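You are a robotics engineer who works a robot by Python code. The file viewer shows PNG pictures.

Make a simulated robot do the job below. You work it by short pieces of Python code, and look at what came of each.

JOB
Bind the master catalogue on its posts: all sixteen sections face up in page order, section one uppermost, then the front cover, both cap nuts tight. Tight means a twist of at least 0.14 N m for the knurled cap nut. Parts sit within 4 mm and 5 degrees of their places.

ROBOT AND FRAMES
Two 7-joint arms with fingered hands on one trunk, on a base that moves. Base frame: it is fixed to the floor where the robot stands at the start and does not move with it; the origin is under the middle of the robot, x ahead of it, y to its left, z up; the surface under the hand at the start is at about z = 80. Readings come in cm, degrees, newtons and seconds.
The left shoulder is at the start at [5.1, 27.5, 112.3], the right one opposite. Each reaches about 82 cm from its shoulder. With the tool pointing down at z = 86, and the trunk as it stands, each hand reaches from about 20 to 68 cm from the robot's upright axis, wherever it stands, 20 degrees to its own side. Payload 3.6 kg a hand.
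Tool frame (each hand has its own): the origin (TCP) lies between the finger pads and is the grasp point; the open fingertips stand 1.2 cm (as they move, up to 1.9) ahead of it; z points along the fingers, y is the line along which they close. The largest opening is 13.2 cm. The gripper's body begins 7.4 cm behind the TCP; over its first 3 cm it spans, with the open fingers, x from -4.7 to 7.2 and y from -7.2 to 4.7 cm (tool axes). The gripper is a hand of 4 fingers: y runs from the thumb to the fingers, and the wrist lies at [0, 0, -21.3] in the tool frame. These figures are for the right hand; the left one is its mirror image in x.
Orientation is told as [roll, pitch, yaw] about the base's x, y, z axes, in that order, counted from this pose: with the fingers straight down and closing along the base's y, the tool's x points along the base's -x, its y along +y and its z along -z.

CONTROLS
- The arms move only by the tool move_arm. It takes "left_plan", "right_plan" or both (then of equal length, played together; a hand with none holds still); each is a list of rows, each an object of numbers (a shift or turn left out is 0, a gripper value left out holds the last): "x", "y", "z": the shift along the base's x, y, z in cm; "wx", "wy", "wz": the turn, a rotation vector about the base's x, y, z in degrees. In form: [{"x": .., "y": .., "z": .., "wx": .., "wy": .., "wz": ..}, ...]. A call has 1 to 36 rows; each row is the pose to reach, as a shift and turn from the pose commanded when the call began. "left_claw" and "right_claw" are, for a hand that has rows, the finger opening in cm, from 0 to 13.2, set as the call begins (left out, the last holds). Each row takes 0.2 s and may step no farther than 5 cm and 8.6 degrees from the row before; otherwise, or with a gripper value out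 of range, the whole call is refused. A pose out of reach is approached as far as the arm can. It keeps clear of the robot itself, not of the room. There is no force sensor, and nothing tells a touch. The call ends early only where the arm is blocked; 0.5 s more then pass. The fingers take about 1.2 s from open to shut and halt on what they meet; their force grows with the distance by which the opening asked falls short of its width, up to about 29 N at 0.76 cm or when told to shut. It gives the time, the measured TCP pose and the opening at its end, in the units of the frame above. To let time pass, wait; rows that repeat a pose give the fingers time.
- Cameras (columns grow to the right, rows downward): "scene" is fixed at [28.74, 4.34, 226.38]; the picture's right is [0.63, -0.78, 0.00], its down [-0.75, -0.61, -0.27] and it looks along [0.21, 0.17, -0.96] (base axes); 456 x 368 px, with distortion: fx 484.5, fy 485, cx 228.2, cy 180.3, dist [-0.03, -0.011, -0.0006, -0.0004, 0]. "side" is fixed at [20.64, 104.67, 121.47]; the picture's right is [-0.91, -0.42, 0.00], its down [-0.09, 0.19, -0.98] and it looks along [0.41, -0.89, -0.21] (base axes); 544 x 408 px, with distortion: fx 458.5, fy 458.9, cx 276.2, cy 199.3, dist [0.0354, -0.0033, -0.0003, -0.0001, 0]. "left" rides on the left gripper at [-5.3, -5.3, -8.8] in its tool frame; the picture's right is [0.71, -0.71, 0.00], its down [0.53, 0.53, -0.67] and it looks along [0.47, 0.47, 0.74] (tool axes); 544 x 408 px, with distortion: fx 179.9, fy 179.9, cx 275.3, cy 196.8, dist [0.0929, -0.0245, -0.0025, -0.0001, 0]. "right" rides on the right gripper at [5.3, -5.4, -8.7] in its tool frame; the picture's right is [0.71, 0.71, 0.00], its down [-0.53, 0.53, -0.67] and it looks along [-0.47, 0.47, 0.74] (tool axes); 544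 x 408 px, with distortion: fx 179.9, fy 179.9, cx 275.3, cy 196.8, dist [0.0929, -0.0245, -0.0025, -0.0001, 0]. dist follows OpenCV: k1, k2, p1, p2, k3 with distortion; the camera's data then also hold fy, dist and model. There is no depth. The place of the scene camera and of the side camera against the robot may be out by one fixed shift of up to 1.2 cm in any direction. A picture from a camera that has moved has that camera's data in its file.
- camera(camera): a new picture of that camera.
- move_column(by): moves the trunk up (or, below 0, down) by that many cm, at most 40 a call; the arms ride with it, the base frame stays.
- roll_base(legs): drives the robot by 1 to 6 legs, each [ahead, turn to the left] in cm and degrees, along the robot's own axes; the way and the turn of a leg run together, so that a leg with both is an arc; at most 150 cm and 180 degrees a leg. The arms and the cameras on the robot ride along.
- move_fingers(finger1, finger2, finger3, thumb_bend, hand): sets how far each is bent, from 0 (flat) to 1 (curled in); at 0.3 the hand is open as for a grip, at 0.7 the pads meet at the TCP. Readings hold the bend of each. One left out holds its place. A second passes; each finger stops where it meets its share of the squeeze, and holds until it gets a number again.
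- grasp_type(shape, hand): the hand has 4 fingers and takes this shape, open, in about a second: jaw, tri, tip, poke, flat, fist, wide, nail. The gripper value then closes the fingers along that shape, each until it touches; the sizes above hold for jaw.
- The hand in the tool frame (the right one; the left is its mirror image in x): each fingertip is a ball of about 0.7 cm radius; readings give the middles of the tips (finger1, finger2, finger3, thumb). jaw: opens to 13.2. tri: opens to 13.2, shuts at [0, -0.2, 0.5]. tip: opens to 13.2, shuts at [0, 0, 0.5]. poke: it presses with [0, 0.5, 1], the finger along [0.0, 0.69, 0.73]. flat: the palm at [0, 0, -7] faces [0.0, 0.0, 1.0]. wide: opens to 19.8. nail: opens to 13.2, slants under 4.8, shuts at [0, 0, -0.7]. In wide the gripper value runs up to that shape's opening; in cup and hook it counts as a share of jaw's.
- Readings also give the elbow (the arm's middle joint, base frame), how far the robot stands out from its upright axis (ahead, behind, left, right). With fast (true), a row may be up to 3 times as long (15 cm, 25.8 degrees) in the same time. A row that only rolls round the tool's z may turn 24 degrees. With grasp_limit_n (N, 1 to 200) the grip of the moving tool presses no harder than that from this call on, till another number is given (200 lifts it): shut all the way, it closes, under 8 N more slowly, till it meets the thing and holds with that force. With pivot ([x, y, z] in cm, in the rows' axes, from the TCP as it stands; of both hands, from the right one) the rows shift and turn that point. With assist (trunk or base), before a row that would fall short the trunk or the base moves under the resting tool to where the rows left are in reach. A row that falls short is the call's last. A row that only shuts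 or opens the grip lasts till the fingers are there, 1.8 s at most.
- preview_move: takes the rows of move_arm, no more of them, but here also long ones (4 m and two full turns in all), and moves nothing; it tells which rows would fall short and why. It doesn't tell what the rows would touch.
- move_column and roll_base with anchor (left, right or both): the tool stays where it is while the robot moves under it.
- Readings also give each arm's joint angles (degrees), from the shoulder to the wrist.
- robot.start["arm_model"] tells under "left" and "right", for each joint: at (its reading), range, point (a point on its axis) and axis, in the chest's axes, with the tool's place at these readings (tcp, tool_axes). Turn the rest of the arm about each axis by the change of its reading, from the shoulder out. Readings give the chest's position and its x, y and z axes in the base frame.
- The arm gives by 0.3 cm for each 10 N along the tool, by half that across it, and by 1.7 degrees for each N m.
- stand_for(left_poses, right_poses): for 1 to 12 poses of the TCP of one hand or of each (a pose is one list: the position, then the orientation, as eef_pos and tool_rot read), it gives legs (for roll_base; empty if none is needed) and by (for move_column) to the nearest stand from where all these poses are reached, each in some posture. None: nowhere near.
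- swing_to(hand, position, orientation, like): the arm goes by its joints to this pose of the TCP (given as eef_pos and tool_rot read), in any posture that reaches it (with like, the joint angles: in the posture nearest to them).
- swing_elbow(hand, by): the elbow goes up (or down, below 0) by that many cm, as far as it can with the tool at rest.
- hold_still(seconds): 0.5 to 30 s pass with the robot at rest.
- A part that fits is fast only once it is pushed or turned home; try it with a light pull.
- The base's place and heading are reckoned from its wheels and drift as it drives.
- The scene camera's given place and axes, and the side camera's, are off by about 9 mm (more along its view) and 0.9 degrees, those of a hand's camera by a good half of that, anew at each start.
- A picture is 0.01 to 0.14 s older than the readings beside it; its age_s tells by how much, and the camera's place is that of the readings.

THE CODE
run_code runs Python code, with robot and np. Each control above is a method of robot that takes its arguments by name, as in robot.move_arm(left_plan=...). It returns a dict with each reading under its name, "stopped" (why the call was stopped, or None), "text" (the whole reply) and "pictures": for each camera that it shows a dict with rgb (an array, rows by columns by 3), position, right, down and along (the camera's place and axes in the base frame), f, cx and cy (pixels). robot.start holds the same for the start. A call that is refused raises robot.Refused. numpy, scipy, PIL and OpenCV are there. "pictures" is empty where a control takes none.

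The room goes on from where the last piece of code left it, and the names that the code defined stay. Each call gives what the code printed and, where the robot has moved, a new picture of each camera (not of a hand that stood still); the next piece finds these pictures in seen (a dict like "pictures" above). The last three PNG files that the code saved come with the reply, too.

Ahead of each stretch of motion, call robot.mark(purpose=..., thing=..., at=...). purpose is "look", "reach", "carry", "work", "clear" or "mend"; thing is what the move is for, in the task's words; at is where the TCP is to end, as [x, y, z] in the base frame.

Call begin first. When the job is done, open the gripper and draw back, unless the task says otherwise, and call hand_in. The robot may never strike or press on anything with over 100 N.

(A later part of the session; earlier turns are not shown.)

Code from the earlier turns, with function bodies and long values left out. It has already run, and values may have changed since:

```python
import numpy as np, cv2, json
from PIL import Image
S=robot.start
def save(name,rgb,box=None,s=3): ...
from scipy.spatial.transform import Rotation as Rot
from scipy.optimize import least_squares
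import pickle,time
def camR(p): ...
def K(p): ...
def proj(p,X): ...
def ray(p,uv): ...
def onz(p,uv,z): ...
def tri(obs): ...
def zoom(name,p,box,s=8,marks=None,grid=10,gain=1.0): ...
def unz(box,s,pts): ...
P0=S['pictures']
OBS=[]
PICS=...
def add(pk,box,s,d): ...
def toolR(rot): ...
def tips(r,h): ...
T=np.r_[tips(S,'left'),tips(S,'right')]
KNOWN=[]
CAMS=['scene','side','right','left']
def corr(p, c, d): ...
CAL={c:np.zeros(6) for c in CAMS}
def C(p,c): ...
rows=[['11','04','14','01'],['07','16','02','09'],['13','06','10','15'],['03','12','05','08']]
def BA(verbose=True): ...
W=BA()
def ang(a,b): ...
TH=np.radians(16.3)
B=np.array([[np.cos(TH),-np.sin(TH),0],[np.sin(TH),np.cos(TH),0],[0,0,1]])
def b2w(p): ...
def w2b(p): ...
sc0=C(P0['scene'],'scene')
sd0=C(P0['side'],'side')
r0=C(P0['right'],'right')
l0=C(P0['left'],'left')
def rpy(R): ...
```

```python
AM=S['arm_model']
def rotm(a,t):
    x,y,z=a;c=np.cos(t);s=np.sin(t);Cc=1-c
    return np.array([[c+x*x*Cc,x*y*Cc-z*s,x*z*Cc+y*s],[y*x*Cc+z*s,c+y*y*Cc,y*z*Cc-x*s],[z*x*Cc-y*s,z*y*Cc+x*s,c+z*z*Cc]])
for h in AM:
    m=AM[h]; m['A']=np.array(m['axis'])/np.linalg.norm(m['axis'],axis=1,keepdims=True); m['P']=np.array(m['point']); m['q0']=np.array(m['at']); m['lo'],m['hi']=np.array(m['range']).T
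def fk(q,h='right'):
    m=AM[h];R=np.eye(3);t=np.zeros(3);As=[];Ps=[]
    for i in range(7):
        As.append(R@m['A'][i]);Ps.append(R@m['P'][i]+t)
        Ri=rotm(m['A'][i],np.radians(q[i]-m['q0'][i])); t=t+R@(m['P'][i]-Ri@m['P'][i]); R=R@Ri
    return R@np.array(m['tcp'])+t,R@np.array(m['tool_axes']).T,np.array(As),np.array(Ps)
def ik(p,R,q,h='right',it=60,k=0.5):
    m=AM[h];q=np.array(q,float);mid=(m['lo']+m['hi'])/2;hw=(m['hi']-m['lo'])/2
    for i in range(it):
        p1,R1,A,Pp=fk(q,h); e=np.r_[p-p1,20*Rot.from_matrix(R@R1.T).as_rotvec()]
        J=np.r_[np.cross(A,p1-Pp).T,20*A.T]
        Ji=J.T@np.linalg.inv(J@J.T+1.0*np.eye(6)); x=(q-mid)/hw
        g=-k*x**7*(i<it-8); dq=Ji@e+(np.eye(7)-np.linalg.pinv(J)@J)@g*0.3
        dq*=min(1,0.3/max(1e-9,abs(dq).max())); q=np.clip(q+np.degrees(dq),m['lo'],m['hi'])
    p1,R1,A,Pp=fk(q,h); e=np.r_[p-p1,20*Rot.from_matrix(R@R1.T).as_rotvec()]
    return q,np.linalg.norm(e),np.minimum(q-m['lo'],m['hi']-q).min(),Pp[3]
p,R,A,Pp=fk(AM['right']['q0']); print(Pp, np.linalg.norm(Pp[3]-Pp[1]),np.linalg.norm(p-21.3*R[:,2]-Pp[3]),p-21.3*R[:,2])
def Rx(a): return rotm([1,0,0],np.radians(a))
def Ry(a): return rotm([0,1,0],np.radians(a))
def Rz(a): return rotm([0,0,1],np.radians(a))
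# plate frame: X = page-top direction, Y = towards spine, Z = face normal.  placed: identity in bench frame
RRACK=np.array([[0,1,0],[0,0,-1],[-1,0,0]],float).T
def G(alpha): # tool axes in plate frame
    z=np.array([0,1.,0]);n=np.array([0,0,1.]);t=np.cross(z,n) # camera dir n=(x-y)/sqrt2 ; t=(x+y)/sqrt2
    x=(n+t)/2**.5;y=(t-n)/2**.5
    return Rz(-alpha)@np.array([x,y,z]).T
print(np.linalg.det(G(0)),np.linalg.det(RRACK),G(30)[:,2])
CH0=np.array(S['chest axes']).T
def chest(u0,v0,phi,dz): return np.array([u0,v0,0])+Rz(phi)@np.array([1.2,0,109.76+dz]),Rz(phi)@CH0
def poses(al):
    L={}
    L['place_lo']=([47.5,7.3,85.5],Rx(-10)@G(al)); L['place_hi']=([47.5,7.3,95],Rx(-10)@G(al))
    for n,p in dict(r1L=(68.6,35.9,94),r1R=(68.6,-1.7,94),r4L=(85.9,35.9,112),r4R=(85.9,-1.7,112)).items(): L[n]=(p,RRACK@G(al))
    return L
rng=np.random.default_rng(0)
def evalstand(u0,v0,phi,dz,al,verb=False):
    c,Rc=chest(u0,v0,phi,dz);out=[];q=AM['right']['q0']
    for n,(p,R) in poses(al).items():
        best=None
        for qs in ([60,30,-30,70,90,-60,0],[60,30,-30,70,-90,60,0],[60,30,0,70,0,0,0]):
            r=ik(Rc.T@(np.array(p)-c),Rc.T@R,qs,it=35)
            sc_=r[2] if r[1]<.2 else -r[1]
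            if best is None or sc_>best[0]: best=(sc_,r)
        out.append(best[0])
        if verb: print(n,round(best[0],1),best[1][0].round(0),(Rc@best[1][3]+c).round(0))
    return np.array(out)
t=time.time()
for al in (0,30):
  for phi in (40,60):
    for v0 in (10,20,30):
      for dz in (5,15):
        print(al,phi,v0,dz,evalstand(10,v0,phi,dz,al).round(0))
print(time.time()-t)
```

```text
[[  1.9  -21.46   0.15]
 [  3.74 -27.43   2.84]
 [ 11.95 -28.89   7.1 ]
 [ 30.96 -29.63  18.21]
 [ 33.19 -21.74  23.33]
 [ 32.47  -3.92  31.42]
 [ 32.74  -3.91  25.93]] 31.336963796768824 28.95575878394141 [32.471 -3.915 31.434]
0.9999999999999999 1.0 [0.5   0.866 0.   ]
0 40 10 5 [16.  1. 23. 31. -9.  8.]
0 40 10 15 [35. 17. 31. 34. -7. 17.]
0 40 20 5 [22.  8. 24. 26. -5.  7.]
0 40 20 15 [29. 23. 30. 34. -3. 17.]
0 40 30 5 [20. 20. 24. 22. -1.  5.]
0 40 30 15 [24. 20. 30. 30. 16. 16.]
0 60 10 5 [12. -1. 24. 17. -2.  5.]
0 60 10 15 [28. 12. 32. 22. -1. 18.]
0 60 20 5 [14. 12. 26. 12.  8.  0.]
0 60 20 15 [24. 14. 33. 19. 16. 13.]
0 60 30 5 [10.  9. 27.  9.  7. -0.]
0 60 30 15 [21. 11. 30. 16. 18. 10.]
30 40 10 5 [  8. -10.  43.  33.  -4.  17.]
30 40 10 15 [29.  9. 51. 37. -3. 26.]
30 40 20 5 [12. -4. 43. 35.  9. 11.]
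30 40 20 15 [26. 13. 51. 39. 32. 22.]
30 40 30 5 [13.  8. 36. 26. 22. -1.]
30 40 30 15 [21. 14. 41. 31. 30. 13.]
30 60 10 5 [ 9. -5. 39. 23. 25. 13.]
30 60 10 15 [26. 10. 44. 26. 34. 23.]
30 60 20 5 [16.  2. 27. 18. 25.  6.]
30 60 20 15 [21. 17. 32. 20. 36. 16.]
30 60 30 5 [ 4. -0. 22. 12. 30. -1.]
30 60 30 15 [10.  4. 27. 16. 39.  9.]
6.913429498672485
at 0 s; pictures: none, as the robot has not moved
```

```python
import itertools
res=[]
t=time.time()
for al,u0,phi,v0,dz in itertools.product((0,20),(10,14),(25,40,55),(18,26,34),(16,22,28)):
    o=evalstand(u0,v0,phi,dz,al); res.append((o.min(),al,u0,phi,v0,dz,o.round(0)))
res.sort(key=lambda r:-r[0])
for al in (0,20):
  for r in [r for r in res if r[1]==al][:12]: print(r)
print(time.time()-t)
```

```text
(np.float64(25.819476706736154), 0, 14, 40, 26, 28, array([33., 26., 39., 41., 27., 34.]))
(np.float64(25.015882483996762), 0, 10, 55, 18, 28, array([33., 25., 41., 38., 27., 39.]))
(np.float64(24.494960479795907), 0, 14, 55, 18, 28, array([28., 24., 42., 32., 27., 33.]))
(np.float64(22.446703473441744), 0, 10, 55, 26, 28, array([26., 22., 43., 28., 27., 32.]))
(np.float64(22.221014793787518), 0, 10, 55, 26, 22, array([24., 23., 38., 25., 22., 24.]))
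(np.float64(22.1735090573124), 0, 14, 55, 18, 22, array([25., 25., 37., 24., 22., 23.]))
(np.float64(22.056595411807876), 0, 14, 40, 26, 22, array([27., 23., 36., 34., 22., 28.]))
(np.float64(21.568636624821423), 0, 10, 55, 18, 22, array([26., 26., 36., 32., 22., 28.]))
(np.float64(21.523395557966893), 0, 14, 55, 26, 28, array([27., 22., 42., 29., 28., 27.]))
(np.float64(21.398016295393447), 0, 10, 40, 34, 22, array([25., 21., 36., 37., 22., 24.]))
(np.float64(20.535570424141568), 0, 14, 40, 34, 28, array([21., 23., 40., 41., 27., 36.]))
(np.float64(20.102466896117818), 0, 10, 55, 34, 22, array([20., 20., 36., 21., 24., 22.]))
(np.float64(29.283444418657638), 20, 14, 40, 18, 28, array([29., 29., 54., 43., 39., 38.]))
(np.float64(26.845304686700246), 20, 10, 40, 26, 28, array([35., 27., 55., 46., 37., 30.]))
(np.float64(26.65745935612412), 20, 14, 25, 34, 28, array([35., 31., 52., 57., 35., 27.]))
(np.float64(26.205393020180367), 20, 14, 40, 26, 28, array([31., 26., 53., 37., 37., 37.]))
(np.float64(25.86797364078781), 20, 14, 40, 18, 22, array([29., 26., 48., 35., 33., 33.]))
(np.float64(25.520277064529267), 20, 10, 40, 26, 22, array([28., 26., 50., 39., 31., 26.]))
(np.float64(23.737079550935732), 20, 14, 40, 34, 28, array([29., 24., 45., 30., 37., 31.]))
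(np.float64(23.285654333100013), 20, 14, 40, 26, 22, array([26., 23., 45., 32., 33., 32.]))
(np.float64(22.136671031222534), 20, 10, 55, 18, 28, array([37., 22., 56., 27., 39., 37.]))
(np.float64(21.53125118530646), 20, 14, 25, 34, 22, array([33., 28., 47., 53., 31., 22.]))
(np.float64(21.122687634989383), 20, 10, 40, 34, 28, array([29., 26., 54., 39., 35., 21.]))
(np.float64(21.047639364748363), 20, 14, 55, 18, 28, array([35., 21., 48., 23., 40., 32.]))
31.295944452285767
at 0 s; pictures: none, as the robot has not moved
```

```python
for al in (0,15):
    print(al); evalstand(11,22,48,26,al,True)
for st in [(11,22,48,26),(11,20,52,26),(11,24,45,26),(12,22,45,28),(10,19,58,26)]:
    print(st,evalstand(*st,0).round(0),evalstand(*st,15).round(0))
```

```text
0
place_lo 31.7 [-33.  13.  23.  70. 118. -83.   3.] [ 28. -12. 110.]
place_hi 25.1 [-41.   5.  34.  97. 112. -87.  23.] [ 22. -12. 112.]
r1L 38.0 [ 46.  51. -57.  81.  67. -77.  39.] [ 63.   9. 123.]
r1R 39.1 [-22.  95. -24. 105.  82. -42.  14.] [ 56. -16. 137.]
r4L 25.0 [ 72.  50. -56.  39.  79. -90.   5.] [ 65.  16. 134.]
r4R 35.6 [  4.  96. -15.  71. 100. -79. -17.] [ 60. -13. 138.]
15
place_lo 27.8 [-38.   6.  23.  75. 125. -73.  -1.] [ 23. -11. 111.]
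place_hi 27.1 [ -38.   66.  -47.  102. -137.  -59.  -63.] [ 45. -23. 126.]
r1L 50.2 [ 35.  55. -46.  89.  64. -65.  36.] [ 62.   3. 121.]
r1R 32.2 [-34.  56.  20. 100.  75. -69. -14.] [ 44. -21. 122.]
r4L 33.0 [ 61.  58. -43.  54.  83. -82.   6.] [ 66.  10. 132.]
r4R 37.6 [ -9.  91.   3.  66. 109. -77. -27.] [ 58. -15. 136.]
(11, 22, 48, 26) [32. 25. 38. 39. 25. 36.] [28. 27. 50. 32. 33. 38.]
(11, 20, 52, 26) [30. 24. 38. 36. 25. 36.] [27. 24. 51. 29. 34. 35.]
(11, 24, 45, 26) [33. 26. 38. 41. 25. 32.] [30. 26. 50. 35. 33. 35.]
(12, 22, 45, 28) [35. 27. 39. 41. 27. 35.] [31. 27. 51. 38. 35. 38.]
(10, 19, 58, 26) [27. 24. 40. 29. 25. 29.] [34. 19. 50. 25. 34. 30.]
at 0 s; pictures: none, as the robot has not moved
```

```python
robot.mark(purpose="reach",thing="section 16 in the rack",at=list(b2w([74.3,23.4,98.3]).round(1)))
r=robot.move_column(by=26); print(r['text'])
r=robot.roll_base(legs=[[0,94.1],[25.1,-30.8]]); print(r['text'])
LAST=r
```

```text
t: 3.6
left_eef_pos: [33.03, 35.26, 143.39]
left_tool_rot: [0.0, 0.1, 0.1]
left_gripper_width: 13.2
left_shape: jaw
left_bend: [0.3, 0.3, 0.3, 0.3]
left_fingertips: [[-7.28, 0.04, 0.56], [-0.04, 7.23, 0.5], [7.34, 0.0, 0.47], [0.08, -7.23, 0.43]]
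left_joint angles: [105.1, 89.1, -62.1, 108.0, -55.4, 115.0, -38.3]
left_elbow: [15.35, 53.9, 151.23]
right_eef_pos: [35.31, -3.94, 143.93]
right_tool_rot: [0.0, 0.1, 0.0]
right_gripper_width: 13.18
right_shape: jaw
right_bend: [0.3, 0.3, 0.3, 0.3]
right_fingertips: [[7.2, -0.05, 0.51], [0.0, 7.18, 0.48], [-7.22, 0.0, 0.44], [-0.01, -7.34, 0.48]]
right_joint angles: [110.3, 32.2, -51.3, 87.2, 114.7, -115.0, -1.1]
right_elbow: [32.28, -29.35, 151.95]
trunk travel left (down, up): [-63.5, 4.1]
robot x, y, heading: [-0.16, 0.05, -0.1]
stands out: [43.3, 25.0, 60.7, 36.2]
chest position: [0.16, 0.03, 135.94]
chest axes: [[1.0, -0.0001, -0.0014], [0.0001, 1.0, -0.0001], [0.0014, 0.0001, 1.0]]
t: 10.3
left_eef_pos: [-11.53, 67.66, 143.62]
left_tool_rot: [-0.1, 0.1, 64.7]
left_gripper_width: 13.2
left_shape: jaw
left_bend: [0.3, 0.3, 0.3, 0.3]
left_fingertips: [[-7.28, 0.04, 0.56], [-0.04, 7.23, 0.5], [7.34, 0.0, 0.47], [0.08, -7.23, 0.43]]
left_joint angles: [105.1, 89.1, -61.8, 107.8, -55.3, 115.3, -38.3]
left_elbow: [-35.46, 59.89, 151.34]
right_eef_pos: [24.91, 52.89, 144.07]
right_tool_rot: [0.1, -0.1, 64.7]
right_gripper_width: 13.18
right_shape: jaw
right_bend: [0.3, 0.3, 0.3, 0.3]
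right_fingertips: [[7.2, -0.05, 0.51], [0.0, 7.18, 0.48], [-7.22, 0.0, 0.44], [-0.01, -7.34, 0.48]]
right_joint angles: [110.5, 32.1, -51.2, 87.1, 114.7, -115.1, -1.0]
right_elbow: [47.02, 39.09, 152.42]
trunk travel left (down, up): [-63.6, 4.0]
robot x, y, heading: [6.45, 23.23, 64.4]
stands out: [43.0, 25.6, 60.6, 36.1]
chest position: [6.43, 22.93, 135.84]
chest axes: [[0.4285, 0.9036, 0.0004], [-0.9036, 0.4285, 0.0002], [0.0, -0.0005, 1.0]]
at 10 s; pictures: scene, right, left, side
```

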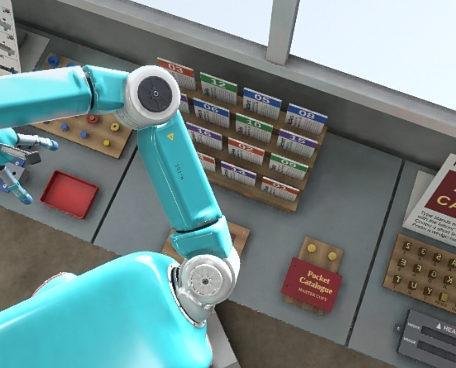

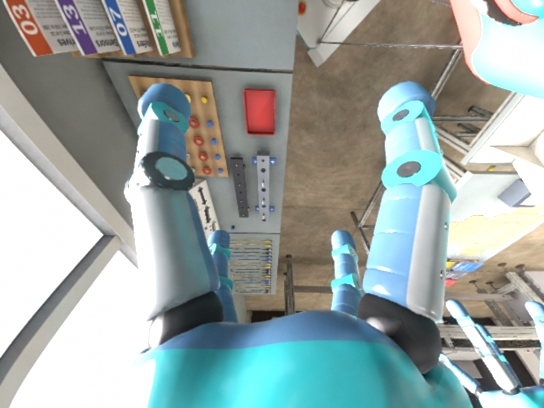

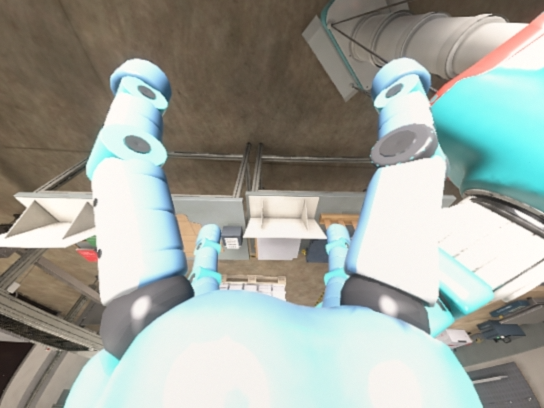

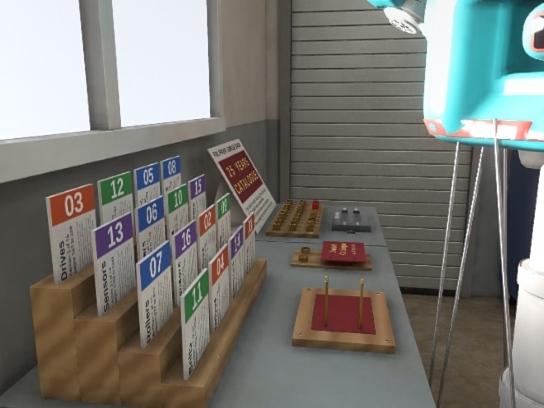

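```python
r=LAST
CMD={h:[np.array(r[h+'_eef_pos'],float),toolR(r[h+'_tool_rot'])] for h in('left','right')}
# bench frame -> reading frame
FR={'R':B.copy(),'t':np.zeros(3)}
def b2r(p,R=None):
    q=np.array(p,float)@FR['R'].T+FR['t']; return q if R is None else (q,FR['R']@R)
def r2b(p,R=None):
    q=(np.array(p,float)-FR['t'])@FR['R']; return q if R is None else (q,FR['R'].T@R)
def cur(h='right'): return r2b(*CMD[h])
def meas(r,h='right'): return r2b(r[h+'_eef_pos'],toolR(r[h+'_tool_rot']))
def rv(R): return Rot.from_matrix(R).as_rotvec(degrees=True)
def Rv(v): return Rot.from_rotvec(v,degrees=True).as_matrix()
def slerp(Ra,Rb,t): return Rv(t*rv(Rb@Ra.T))@Ra
def sstep(t): t=np.clip(t,0,1); return t*t*(3-2*t)
def timepar(dense,vmax=4.6,wmax=8.0,a0=0.35,a1=0.25,vf=None):
    # dense list of (p,R) -> rows with easing at both ends
    d=[0]
    for i in range(1,len(dense)):
        vm=vmax if vf is None else vf(dense[i][0],i/len(dense))
        d.append(d[-1]+max(np.linalg.norm(dense[i][0]-dense[i-1][0])/vm,np.linalg.norm(rv(dense[i][1]@dense[i-1][1].T))/wmax,1e-9))
    d=np.array(d);L=d[-1]
    for n in range(1,200):
        st=np.array([min(1,a0*(i+1),a1*(n-i)) for i in range(n)])
        if st.sum()>=L: break
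    s=np.cumsum(st)/st.sum()*L; out=[]
    for x in s:
        i=min(max(np.searchsorted(d,x),1),len(d)-1); t=(x-d[i-1])/(d[i]-d[i-1])
        out.append((dense[i-1][0]*(1-t)+dense[i][0]*t,slerp(dense[i-1][1],dense[i][1],t)))
    return out
def line(p,R,h='right',n=40,start=None):
    p0,R0=start or cur(h); p=np.array(p,float)
    return [(p0+(p-p0)*t,slerp(R0,R,t)) for t in np.linspace(0,1,n)]
def mkrows(path,h='right'):
    p0,R0=CMD[h]; o=[]
    for p,R in path:
        p,R=b2r(p,R); d=p-p0; w=rv(R@R0.T)
        o.append({k:round(float(v),3) for k,v in zip(('x','y','z','wx','wy','wz'),np.r_[d,w])})
    return o
def pv(path,h='right'):
    r=robot.preview_move(**{h+'_plan':mkrows(path,h)}); return r['text']
LOG=[]
def go(path,claw=None,h='right',quiet=False,**kw):
    global LAST
    a={h+'_plan':mkrows(path,h)}
    if claw is not None: a[h+'_claw']=claw
    r=robot.move_arm(**a,**kw); LAST=r
    CMD[h]=list(b2r(*path[-1])); p,R=meas(r,h)
    e=p-path[-1][0]; w=rv(R@path[-1][1].T); LOG.append((r['t'],e,w))
    if r['stopped'] or np.linalg.norm(e)>1.0:
        print('!! STOPPED',r['text']); CMD[h]=[np.array(r[h+'_eef_pos'],float),toolR(r[h+'_tool_rot'])]
        raise RuntimeError('stopped')
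    if not quiet: print('t',r['t'],'n',len(path),'at',p.round(2),'err',e.round(2),w.round(1),'w',r[h+'_gripper_width'],'q',r[h+'_joint angles'])
    return r
RG=RRACK@G(0)
path=timepar(line([66,25,114],RG))
print(len(path),pv(path))
```

```text
15 every row is in reach
right fingertips at the last pose, as now bent (base frame): [[50.0, 46.1, 113.7], [59.7, 48.9, 113.6], [62.6, 39.2, 113.6], [52.8, 36.2, 113.6]]
at 10 s; pictures: scene, side
```

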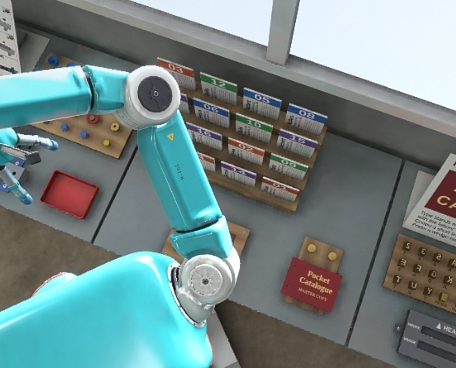

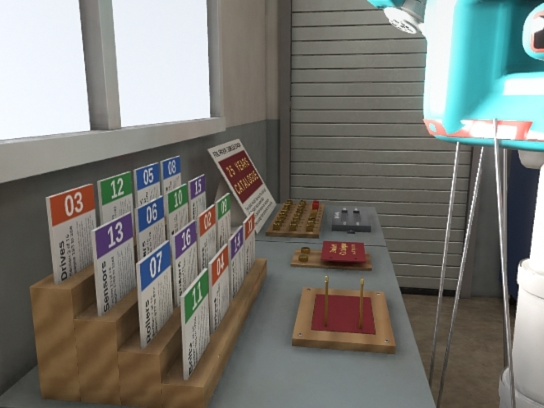

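```python
P1=dict(seen); R1=LAST
robot.mark(purpose="reach",thing="section 16",at=list(b2r([74.3,23.4,98.3]).round(1)))
r=go(timepar(line([67,25,112],RG)),claw=3.6)
print(r['text']); R2=r; P2=r['pictures']; print(P2.keys())
def show(p,c,pts,box,s,name,**k):
    q=CB(p,c); return zoom(name,p,box,s,marks=proj(q,pts),**k)
def CB(p,c):
    # calibrated camera in the bench frame
    q=C(p,c); q=dict(q)
    if c in('scene','side'): Rm,t=B,np.zeros(3)
    else: Rm,t=FR['R'],FR['t']
    q['position']=(q['position']-t)@Rm
    for k in('right','down','along'): q[k]=q[k]@Rm
    return q
WB={n:w2b(W[n]) for n in W}
show(P2['right'],'right',list(WB.values()),(0,0,544,408),2.7,'a.png',grid=20)
```

```text
t 14.4 n 15 at [ 66.94  25.21 112.25] err [-0.06  0.21  0.25] [-0.1  0.2  0.2] w 3.6 q [72.7, 83.8, -80.9, 114.9, 93.0, -73.9, 49.2]
t: 14.4
left_eef_pos: [-11.4, 67.93, 143.64]
left_tool_rot: [-0.1, 0.2, 64.7]
left_gripper_width: 13.2
left_shape: jaw
left_bend: [0.3, 0.3, 0.3, 0.3]
left_fingertips: [[-7.28, 0.04, 0.56], [-0.04, 7.23, 0.5], [7.34, 0.0, 0.47], [0.08, -7.23, 0.43]]
left_joint angles: [105.1, 89.0, -61.8, 107.7, -55.4, 115.4, -38.3]
left_elbow: [-35.46, 59.89, 151.34]
right_eef_pos: [57.17, 42.98, 112.25]
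right_tool_rot: [-0.2, 0.1, -28.5]
right_gripper_width: 3.6
right_shape: jaw
right_bend: [0.59, 0.59, 0.59, 0.59]
right_fingertips: [[2.5, -0.07, 0.46], [0.02, 2.4, 0.54], [-2.4, 0.07, 0.49], [-0.07, -2.53, 0.53]]
right_joint angles: [72.7, 83.8, -80.9, 114.9, 93.0, -73.9, 49.2]
right_elbow: [64.36, 16.09, 141.57]
right joints allow a turn about the tool's z of: [120.0, -220.0]
trunk travel left (down, up): [-63.6, 4.0]
robot x, y, heading: [6.45, 23.23, 64.4]
stands out: [45.7, 26.0, 60.7, 62.7]
chest position: [6.47, 23.04, 135.82]
chest axes: [[0.4283, 0.9036, -0.0012], [-0.9036, 0.4283, -0.0001], [0.0005, 0.0011, 1.0]]
dict_keys([])
Traceback (most recent call last):
  File "code13", line 17, in <module>
    show(P2['right'],'right',list(WB.values()),(0,0,544,408),2.7,'a.png',grid=20)
         ~~^^^^^^^^^
KeyError: 'right'
at 14 s; pictures: scene, right, side
```

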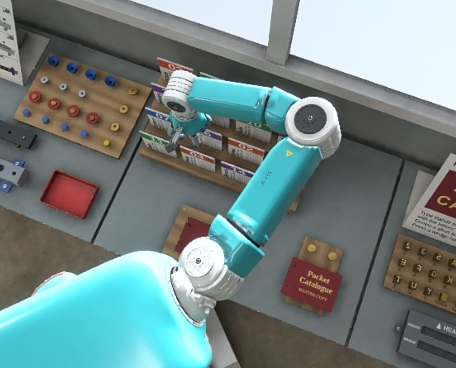

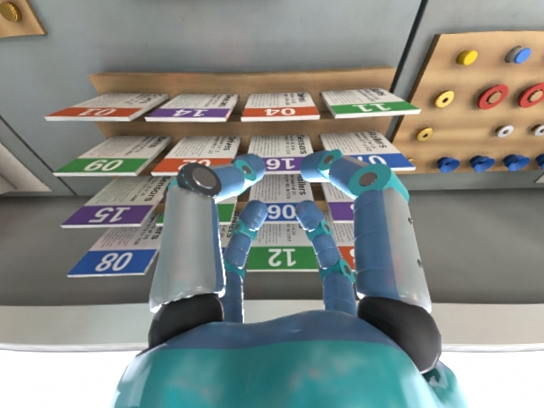

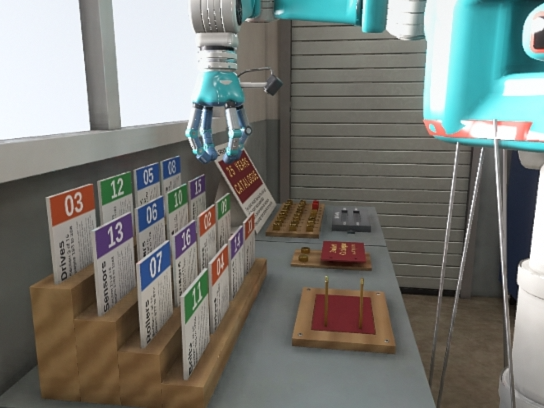

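```python
P2=dict(seen)
def show(p,c,pts,box,s,name,**k):
    q=CB(p,c); return zoom(name,p,box,s,marks=proj(q,pts) if pts is not None else None,**k)
def CB(p,c):
    q=dict(C(p,c))
    if c in('scene','side'): Rm,t=B,np.zeros(3)
    else: Rm,t=FR['R'],FR['t']
    q['position']=(q['position']-t)@Rm
    for k in('right','down','along'): q[k]=q[k]@Rm
    return q
WB={n:w2b(W[n]) for n in W}
print({k:v for k,v in P2['right'].items() if k!='rgb'})
show(P2['right'],'right',list(WB.values()),(35,75,245,290),6,'a.png')
show(P2['right'],'right',list(WB.values()),(225,75,435,290),6,'b.png')
Tb=r2b(tips(R2,'right'))
show(P2['side'],'side',Tb,(170,60,290,170),9,'c.png')
```

```text
{'position': array([ 49.86,  40.75, 121.12]), 'right': array([-0.282,  0.959, -0.   ]), 'down': array([0.717, 0.211, 0.664]), 'along': array([ 0.637,  0.187, -0.748]), 'f': 179.9, 'cx': 275.3, 'cy': 196.8, 'fy': 179.9, 'dist': array([ 0.093, -0.025, -0.003, -0.   ,  0.   ]), 'model': 'radial', 'age_s': 0.038}
at 14 s; pictures: a.png, b.png, c.png
```

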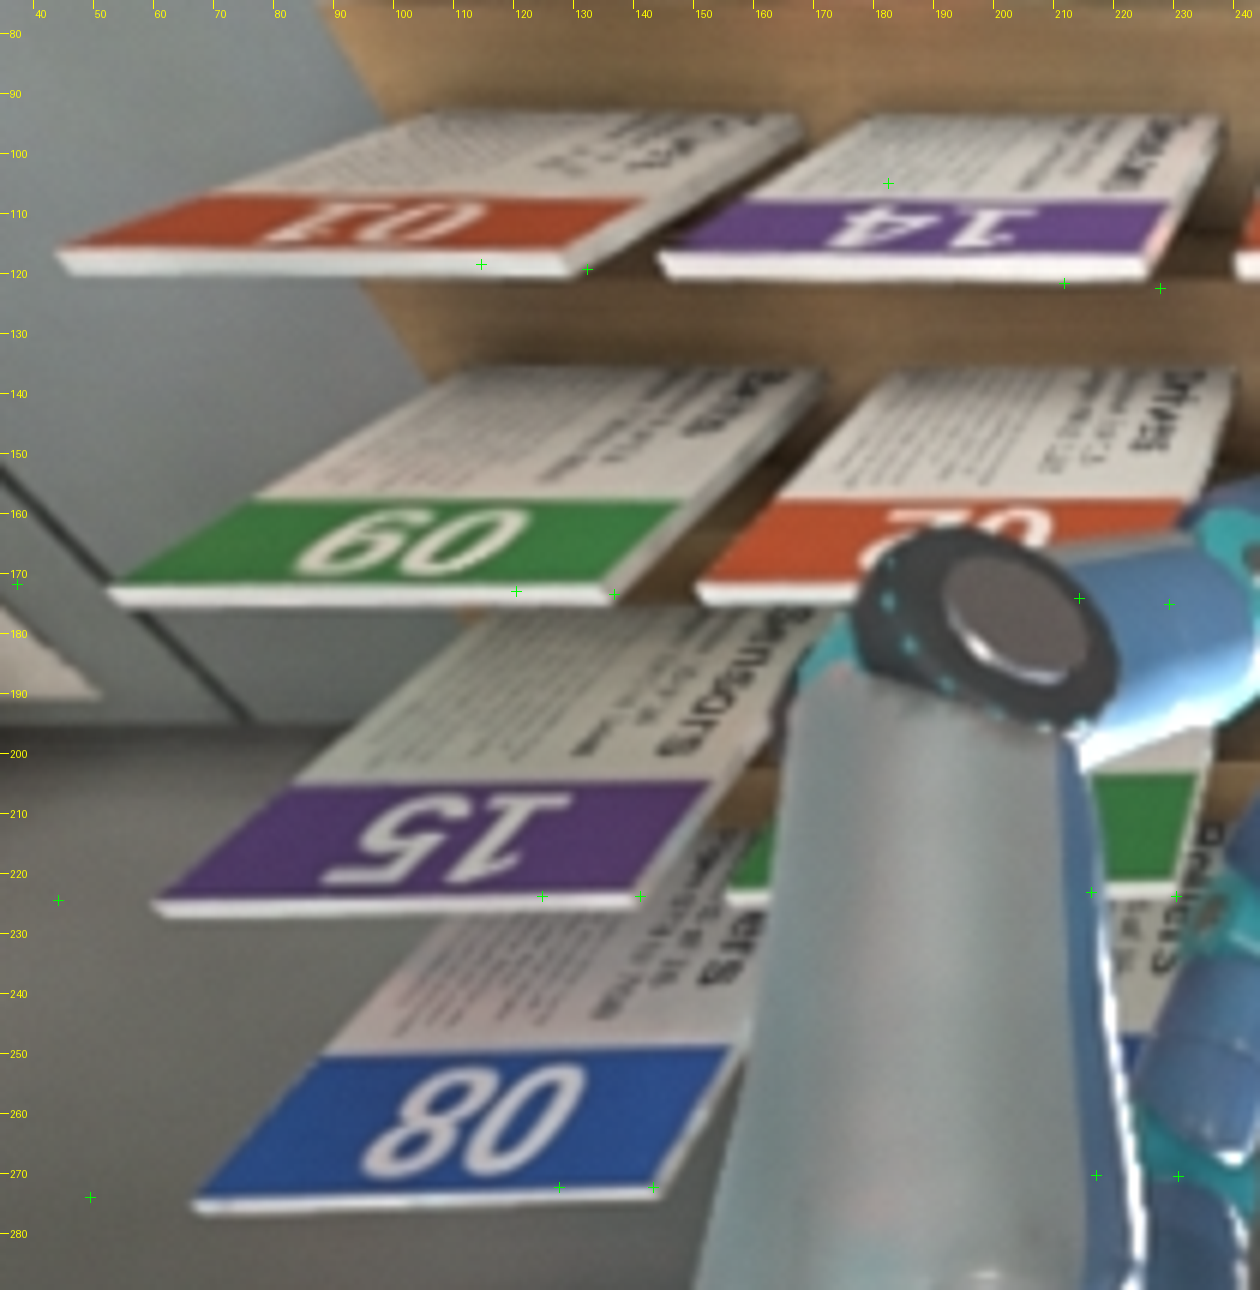

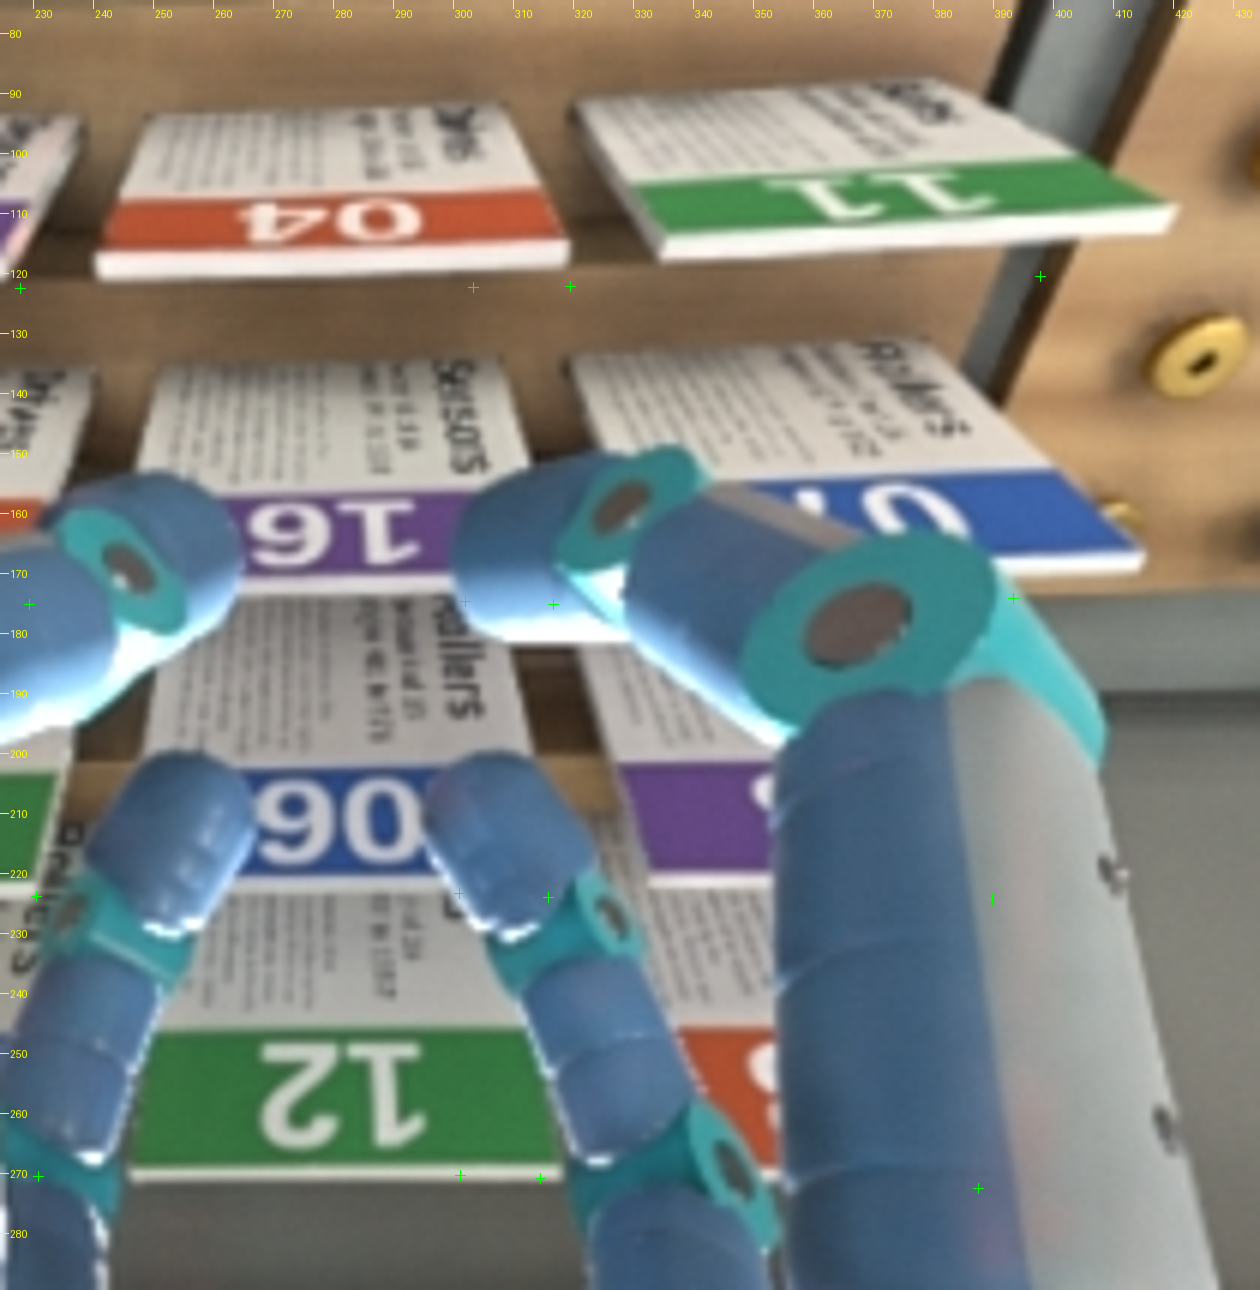

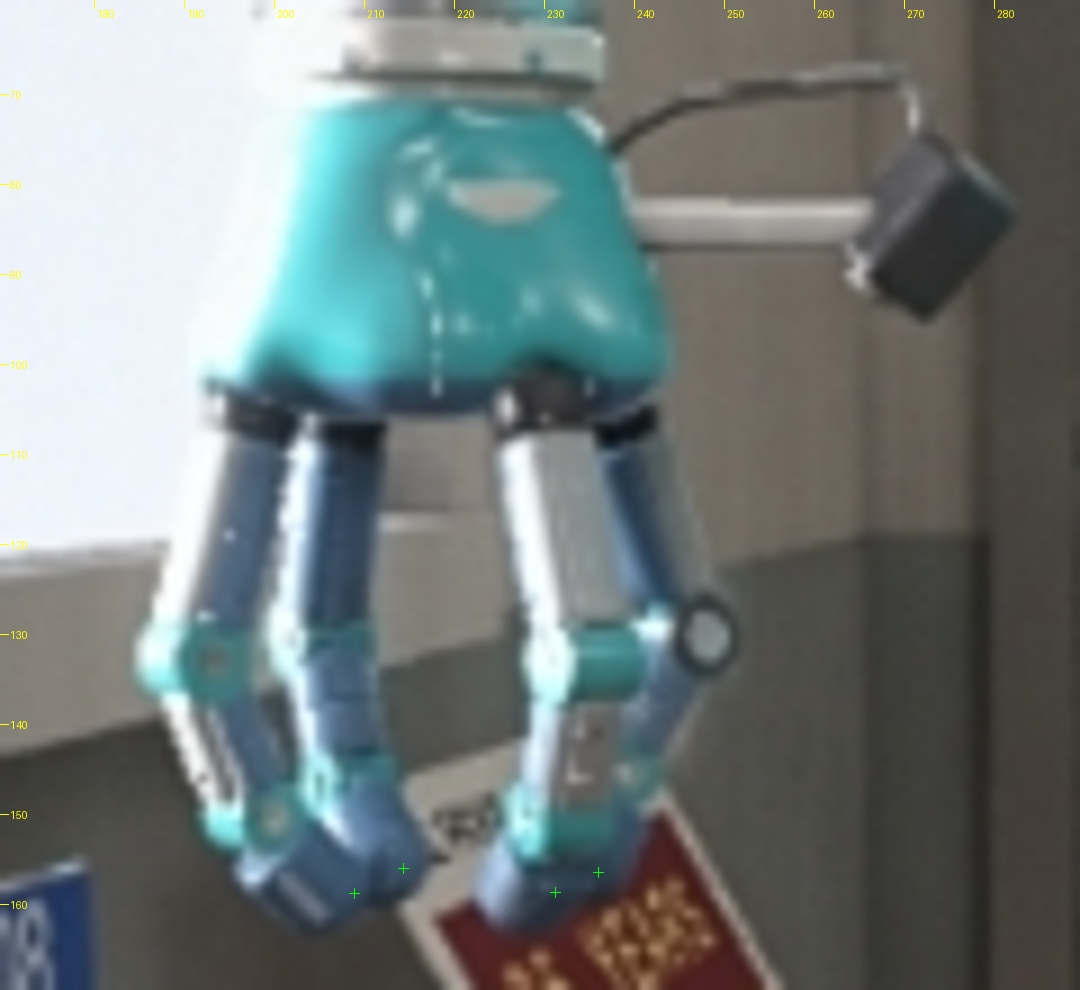

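```python
PICS['right2']=('right',P2['right']); PICS['side2']=('side',P2['side'])
add('right2',(35,75),6,{'01R':(56,249),'01L':(561,250),'14R':(657,252),'14L':(1143,252),'09R':(108,586),'09L':(606,582),'02R':(695,581),'15R':(152,902),'15L':(633,893),'08R':(192,1201),'08L':(652,1186),'10L':(1176,883)})
add('right2',(225,75),6,{'04R':(96,253),'04L':(569,239),'11R':(665,237),'11L':(1180,204),'07L':(1146,550),'13R':(647,874),'12R':(131,1168),'12L':(561,1166)})
SLOT={k:(i,j) for i,r_ in enumerate(rows) for j,k in enumerate(r_)}
AFTER={'right2','side2'}
KN2=[] # (pic, reading-frame xyz, uv, sigma) after the drive
T2=tips(R2,'right')
for i,uv in {1:(345,885),2:(392,862),0:(520,890)}.items(): pass
PAR=dict(ru=68.33,rdu=5.77,rv=35.95,rdv=12.55,rz=95.48,rdz=4.19,rw=10.5,ryaw=0.,fx=0.,fy=0.,fyaw=0.)
def rackpt(P,k,s):
    i,j=SLOT[k]; p=np.array([i*P['rdu'],-j*P['rdv']+(.5 if s=='L' else -.5)*P['rw'],i*P['rdz']])
    return Rz(P['ryaw'])@p+np.array([P['ru'],P['rv'],P['rz']])
PIV=np.array([55.,35,0])
def frame(P): # bench->reading
    Rm=Rz(P['fyaw']); return Rm@B,PIV-Rm@PIV+np.array([P['fx'],P['fy'],0])
def camb(p,c,cal,Rm,t):
    q=dict(corr(p,c,cal)); q['position']=(q['position']-t)@Rm
    for k in('right','down','along'): q[k]=q[k]@Rm
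    return q
def BA2():
    free=[n for n in sorted({o[1] for o in OBS}) if n[:2] not in SLOT]; idx={n:i for i,n in enumerate(free)}; keys=list(PAR)
    by={}
    for pk,n,uv in OBS: by.setdefault(pk,[]).append((n,uv))
    def unpack(x): return {c:x[6*i:6*i+6] for i,c in enumerate(CAMS)},dict(zip(keys,x[24:24+len(keys)])),x[24+len(keys):].reshape(-1,3)
    def res(x,verb=False):
        cal,P,X=unpack(x); r=[]; Rm,t=frame(P)
        for c in CAMS: r+=[cal[c]/(np.array([.7,.7,1.5,.6,.6,.6]) if c in('scene','side') else np.array([.3,.3,.4,.35,.35,.35]))]
        r.append([(P['rw']-10.5)/.03])
        for pk,l in by.items():
            c,p=PICS[pk]; q=camb(p,c,cal[c],*((Rm,t) if pk in AFTER and c in('left','right') else (B,0)))
            e=proj(q,[X[idx[n]] if n in idx else rackpt(P,n[:2],n[2]) for n,uv in l])-np.array([b for a,b in l]); r.append((e/.4).ravel())
            if verb: print(pk,np.sqrt((e**2).mean()).round(2),abs(e).max().round(2))
        for pk,Y,uv,sg in KNOWN:
            c,p=PICS[pk]; r.append((proj(corr(p,c,cal[c]),Y)[0]-uv)/sg)
        for pk,Y,uv,sg in KN2:
            c,p=PICS[pk]
            e=(proj(corr(p,c,cal[c]),Y)[0] if c in('left','right') else proj(camb(p,c,cal[c],B,0),(Y-t)@Rm)[0])-uv; r.append(e/sg)
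            if verb: print(pk,e.round(1),end=';')
        for g in [['sFL','sFR','sNL','sNR'],['rFL','rFR','rNL','rNR','pbF','pbN'],['ptF','ptN'],['cFL','cFR','cNL','cNR','hF','hN'],['nL','nR']]:
            z=X[[idx[n] for n in g],2]; r.append((z-z.mean())/.04)
        for a,b in(('ptF','pbF'),('ptN','pbN')): r.append((X[idx[a],:2]-X[idx[b],:2])/.02)
        return np.concatenate(r)
    s=least_squares(res,np.r_[np.concatenate([CAL[c] for c in CAMS]),list(PAR.values()),np.array([WB[n] for n in free]).ravel()],loss='soft_l1')
    res(s.x,True); cal,P,X=unpack(s.x); CAL.update(cal); PAR.update(P); FR['R'],FR['t']=frame(P)
    cov=np.sqrt(np.diag(np.linalg.inv(s.jac.T@s.jac)))
    for n in free: WB[n]=X[idx[n]]
    for k in SLOT:
        for s_ in 'LR': WB[k+s_]=rackpt(P,k,s_)
    print(CAL); print({k:(round(float(v),2),round(float(c),2)) for (k,v),c in zip(PAR.items(),cov[24:])}); print({n:WB[n].round(2).tolist() for n in free})
BA2()
Tb=r2b(tips(R2,'right')); print(meas(R2)[0],rv(meas(R2)[1]@RG.T))
im=Image.new('RGB',(1500,800))
im.paste(show(P2['side'],'side',Tb,(180,110,260,170),9,None),(0,0));im.paste(show(P2['right'],'right',Tb,(225,145,335,255),7,None),(725,0));im.save('a.png')
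```

```text
scene0 0.19 0.48
side0 0.25 0.77
right0 0.25 0.86
left0 0.34 1.0
right2 0.26 0.86
{'scene': array([-0.401,  0.575,  2.554,  0.919, -0.301,  1.271]), 'side': array([ 0.626,  1.293,  0.127, -0.008,  0.28 ,  0.165]), 'right': array([-0.361, -0.23 , -0.067, -0.261, -0.234, -0.166]), 'left': array([ 0.335,  0.324, -0.055, -0.147, -0.075,  0.01 ])}
{'ru': (68.43, 0.14), 'rdu': (5.77, 0.02), 'rv': (35.95, 0.2), 'rdv': (12.56, 0.04), 'rz': (95.55, 0.11), 'rdz': (4.22, 0.02), 'rw': (10.48, 0.03), 'ryaw': (-0.01, 0.16), 'fx': (-1.33, 0.19), 'fy': (1.35, 0.2), 'fyaw': (1.6, 0.1)}
{'cFL': [53.05, -12.2, 82.98], 'cFR': [53.01, -27.32, 82.98], 'cNL': [42.24, -12.21, 82.98], 'cNR': [42.14, -27.27, 82.97], 'hF': [50.66, -13.51, 82.98], 'hN': [44.68, -13.57, 82.98], 'nL': [57.65, -16.53, 82.0], 'nR': [57.63, -22.93, 82.01], 'pbF': [50.64, 19.32, 81.55], 'pbN': [44.66, 19.24, 81.55], 'ptF': [50.64, 19.32, 90.78], 'ptN': [44.67, 19.24, 90.77], 'rFL': [53.14, 20.84, 81.54], 'rFR': [53.13, 5.54, 81.54], 'rNL': [42.15, 20.79, 81.52], 'rNR': [42.14, 5.51, 81.53], 'sFL': [54.87, 22.89, 81.59], 'sFR': [54.85, 3.53, 81.59], 'sNL': [40.5, 22.9, 81.58], 'sNR': [40.53, 3.56, 81.58]}
[ 67.985  23.39  112.25 ] [-0.068  0.213 -1.398]
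at 14 s; pictures: a.png
```

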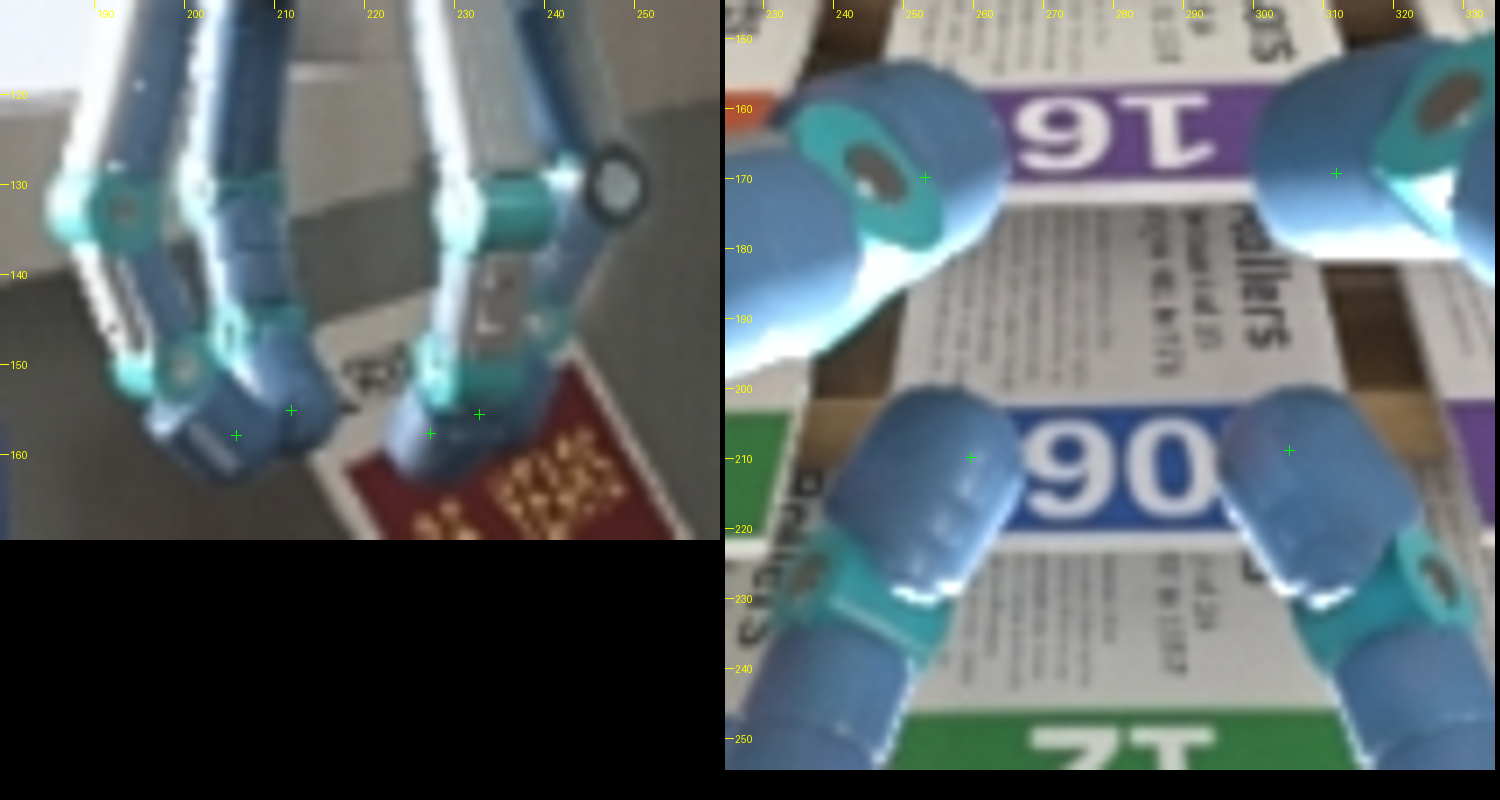

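```python
TK=0.5
def slotpos(k):
    p=(rackpt(PAR,k,'L')+rackpt(PAR,k,'R'))/2; return p+np.array([TK/2,0,0])
def bez(ctrl,n=80):
    from math import comb
    c=np.array(ctrl,float);m=len(c)-1;t=np.linspace(0,1,n)[:,None]
    return sum(comb(m,i)*t**i*(1-t)**(m-i)*c[i] for i in range(m+1))
DEP=1.0
g=slotpos('16')-[0,0,DEP]; p0,R0=cur()
pts=bez([p0,g+[0,0,9],g+[0,0,6],g])
dense=[(p,slerp(R0,RG,sstep(i/40))) for i,p in enumerate(pts)]
r=go(timepar(dense,vmax=3)); R3=r
P3={c:robot.camera(camera=c)['pictures'][c] for c in('right','side')}
Tb=r2b(tips(R3,'right')); print(Tb)
pts=np.r_[Tb,[WB[k+s] for k in SLOT for s in 'LR']]
show(P3['side'],'side',pts,(130,160,250,280),8,'a.png');show(P3['right'],'right',pts,(0,0,544,408),2.7,'b.png',grid=20)
```

```text
t 16.5 n 8 at [74.42 23.32 98.93] err [-0.03 -0.07  0.16] [ 0.1  0.2 -0.1] w 3.6 q [60.6, 71.4, -85.9, 91.6, 87.0, -60.5, 35.2]
[[72.608 25.04  98.479]
 [76.108 25.027 98.386]
 [76.166 21.668 98.432]
 [72.68  21.483 98.404]]
at 16 s; pictures: scene, right, side, a.png, b.png
```

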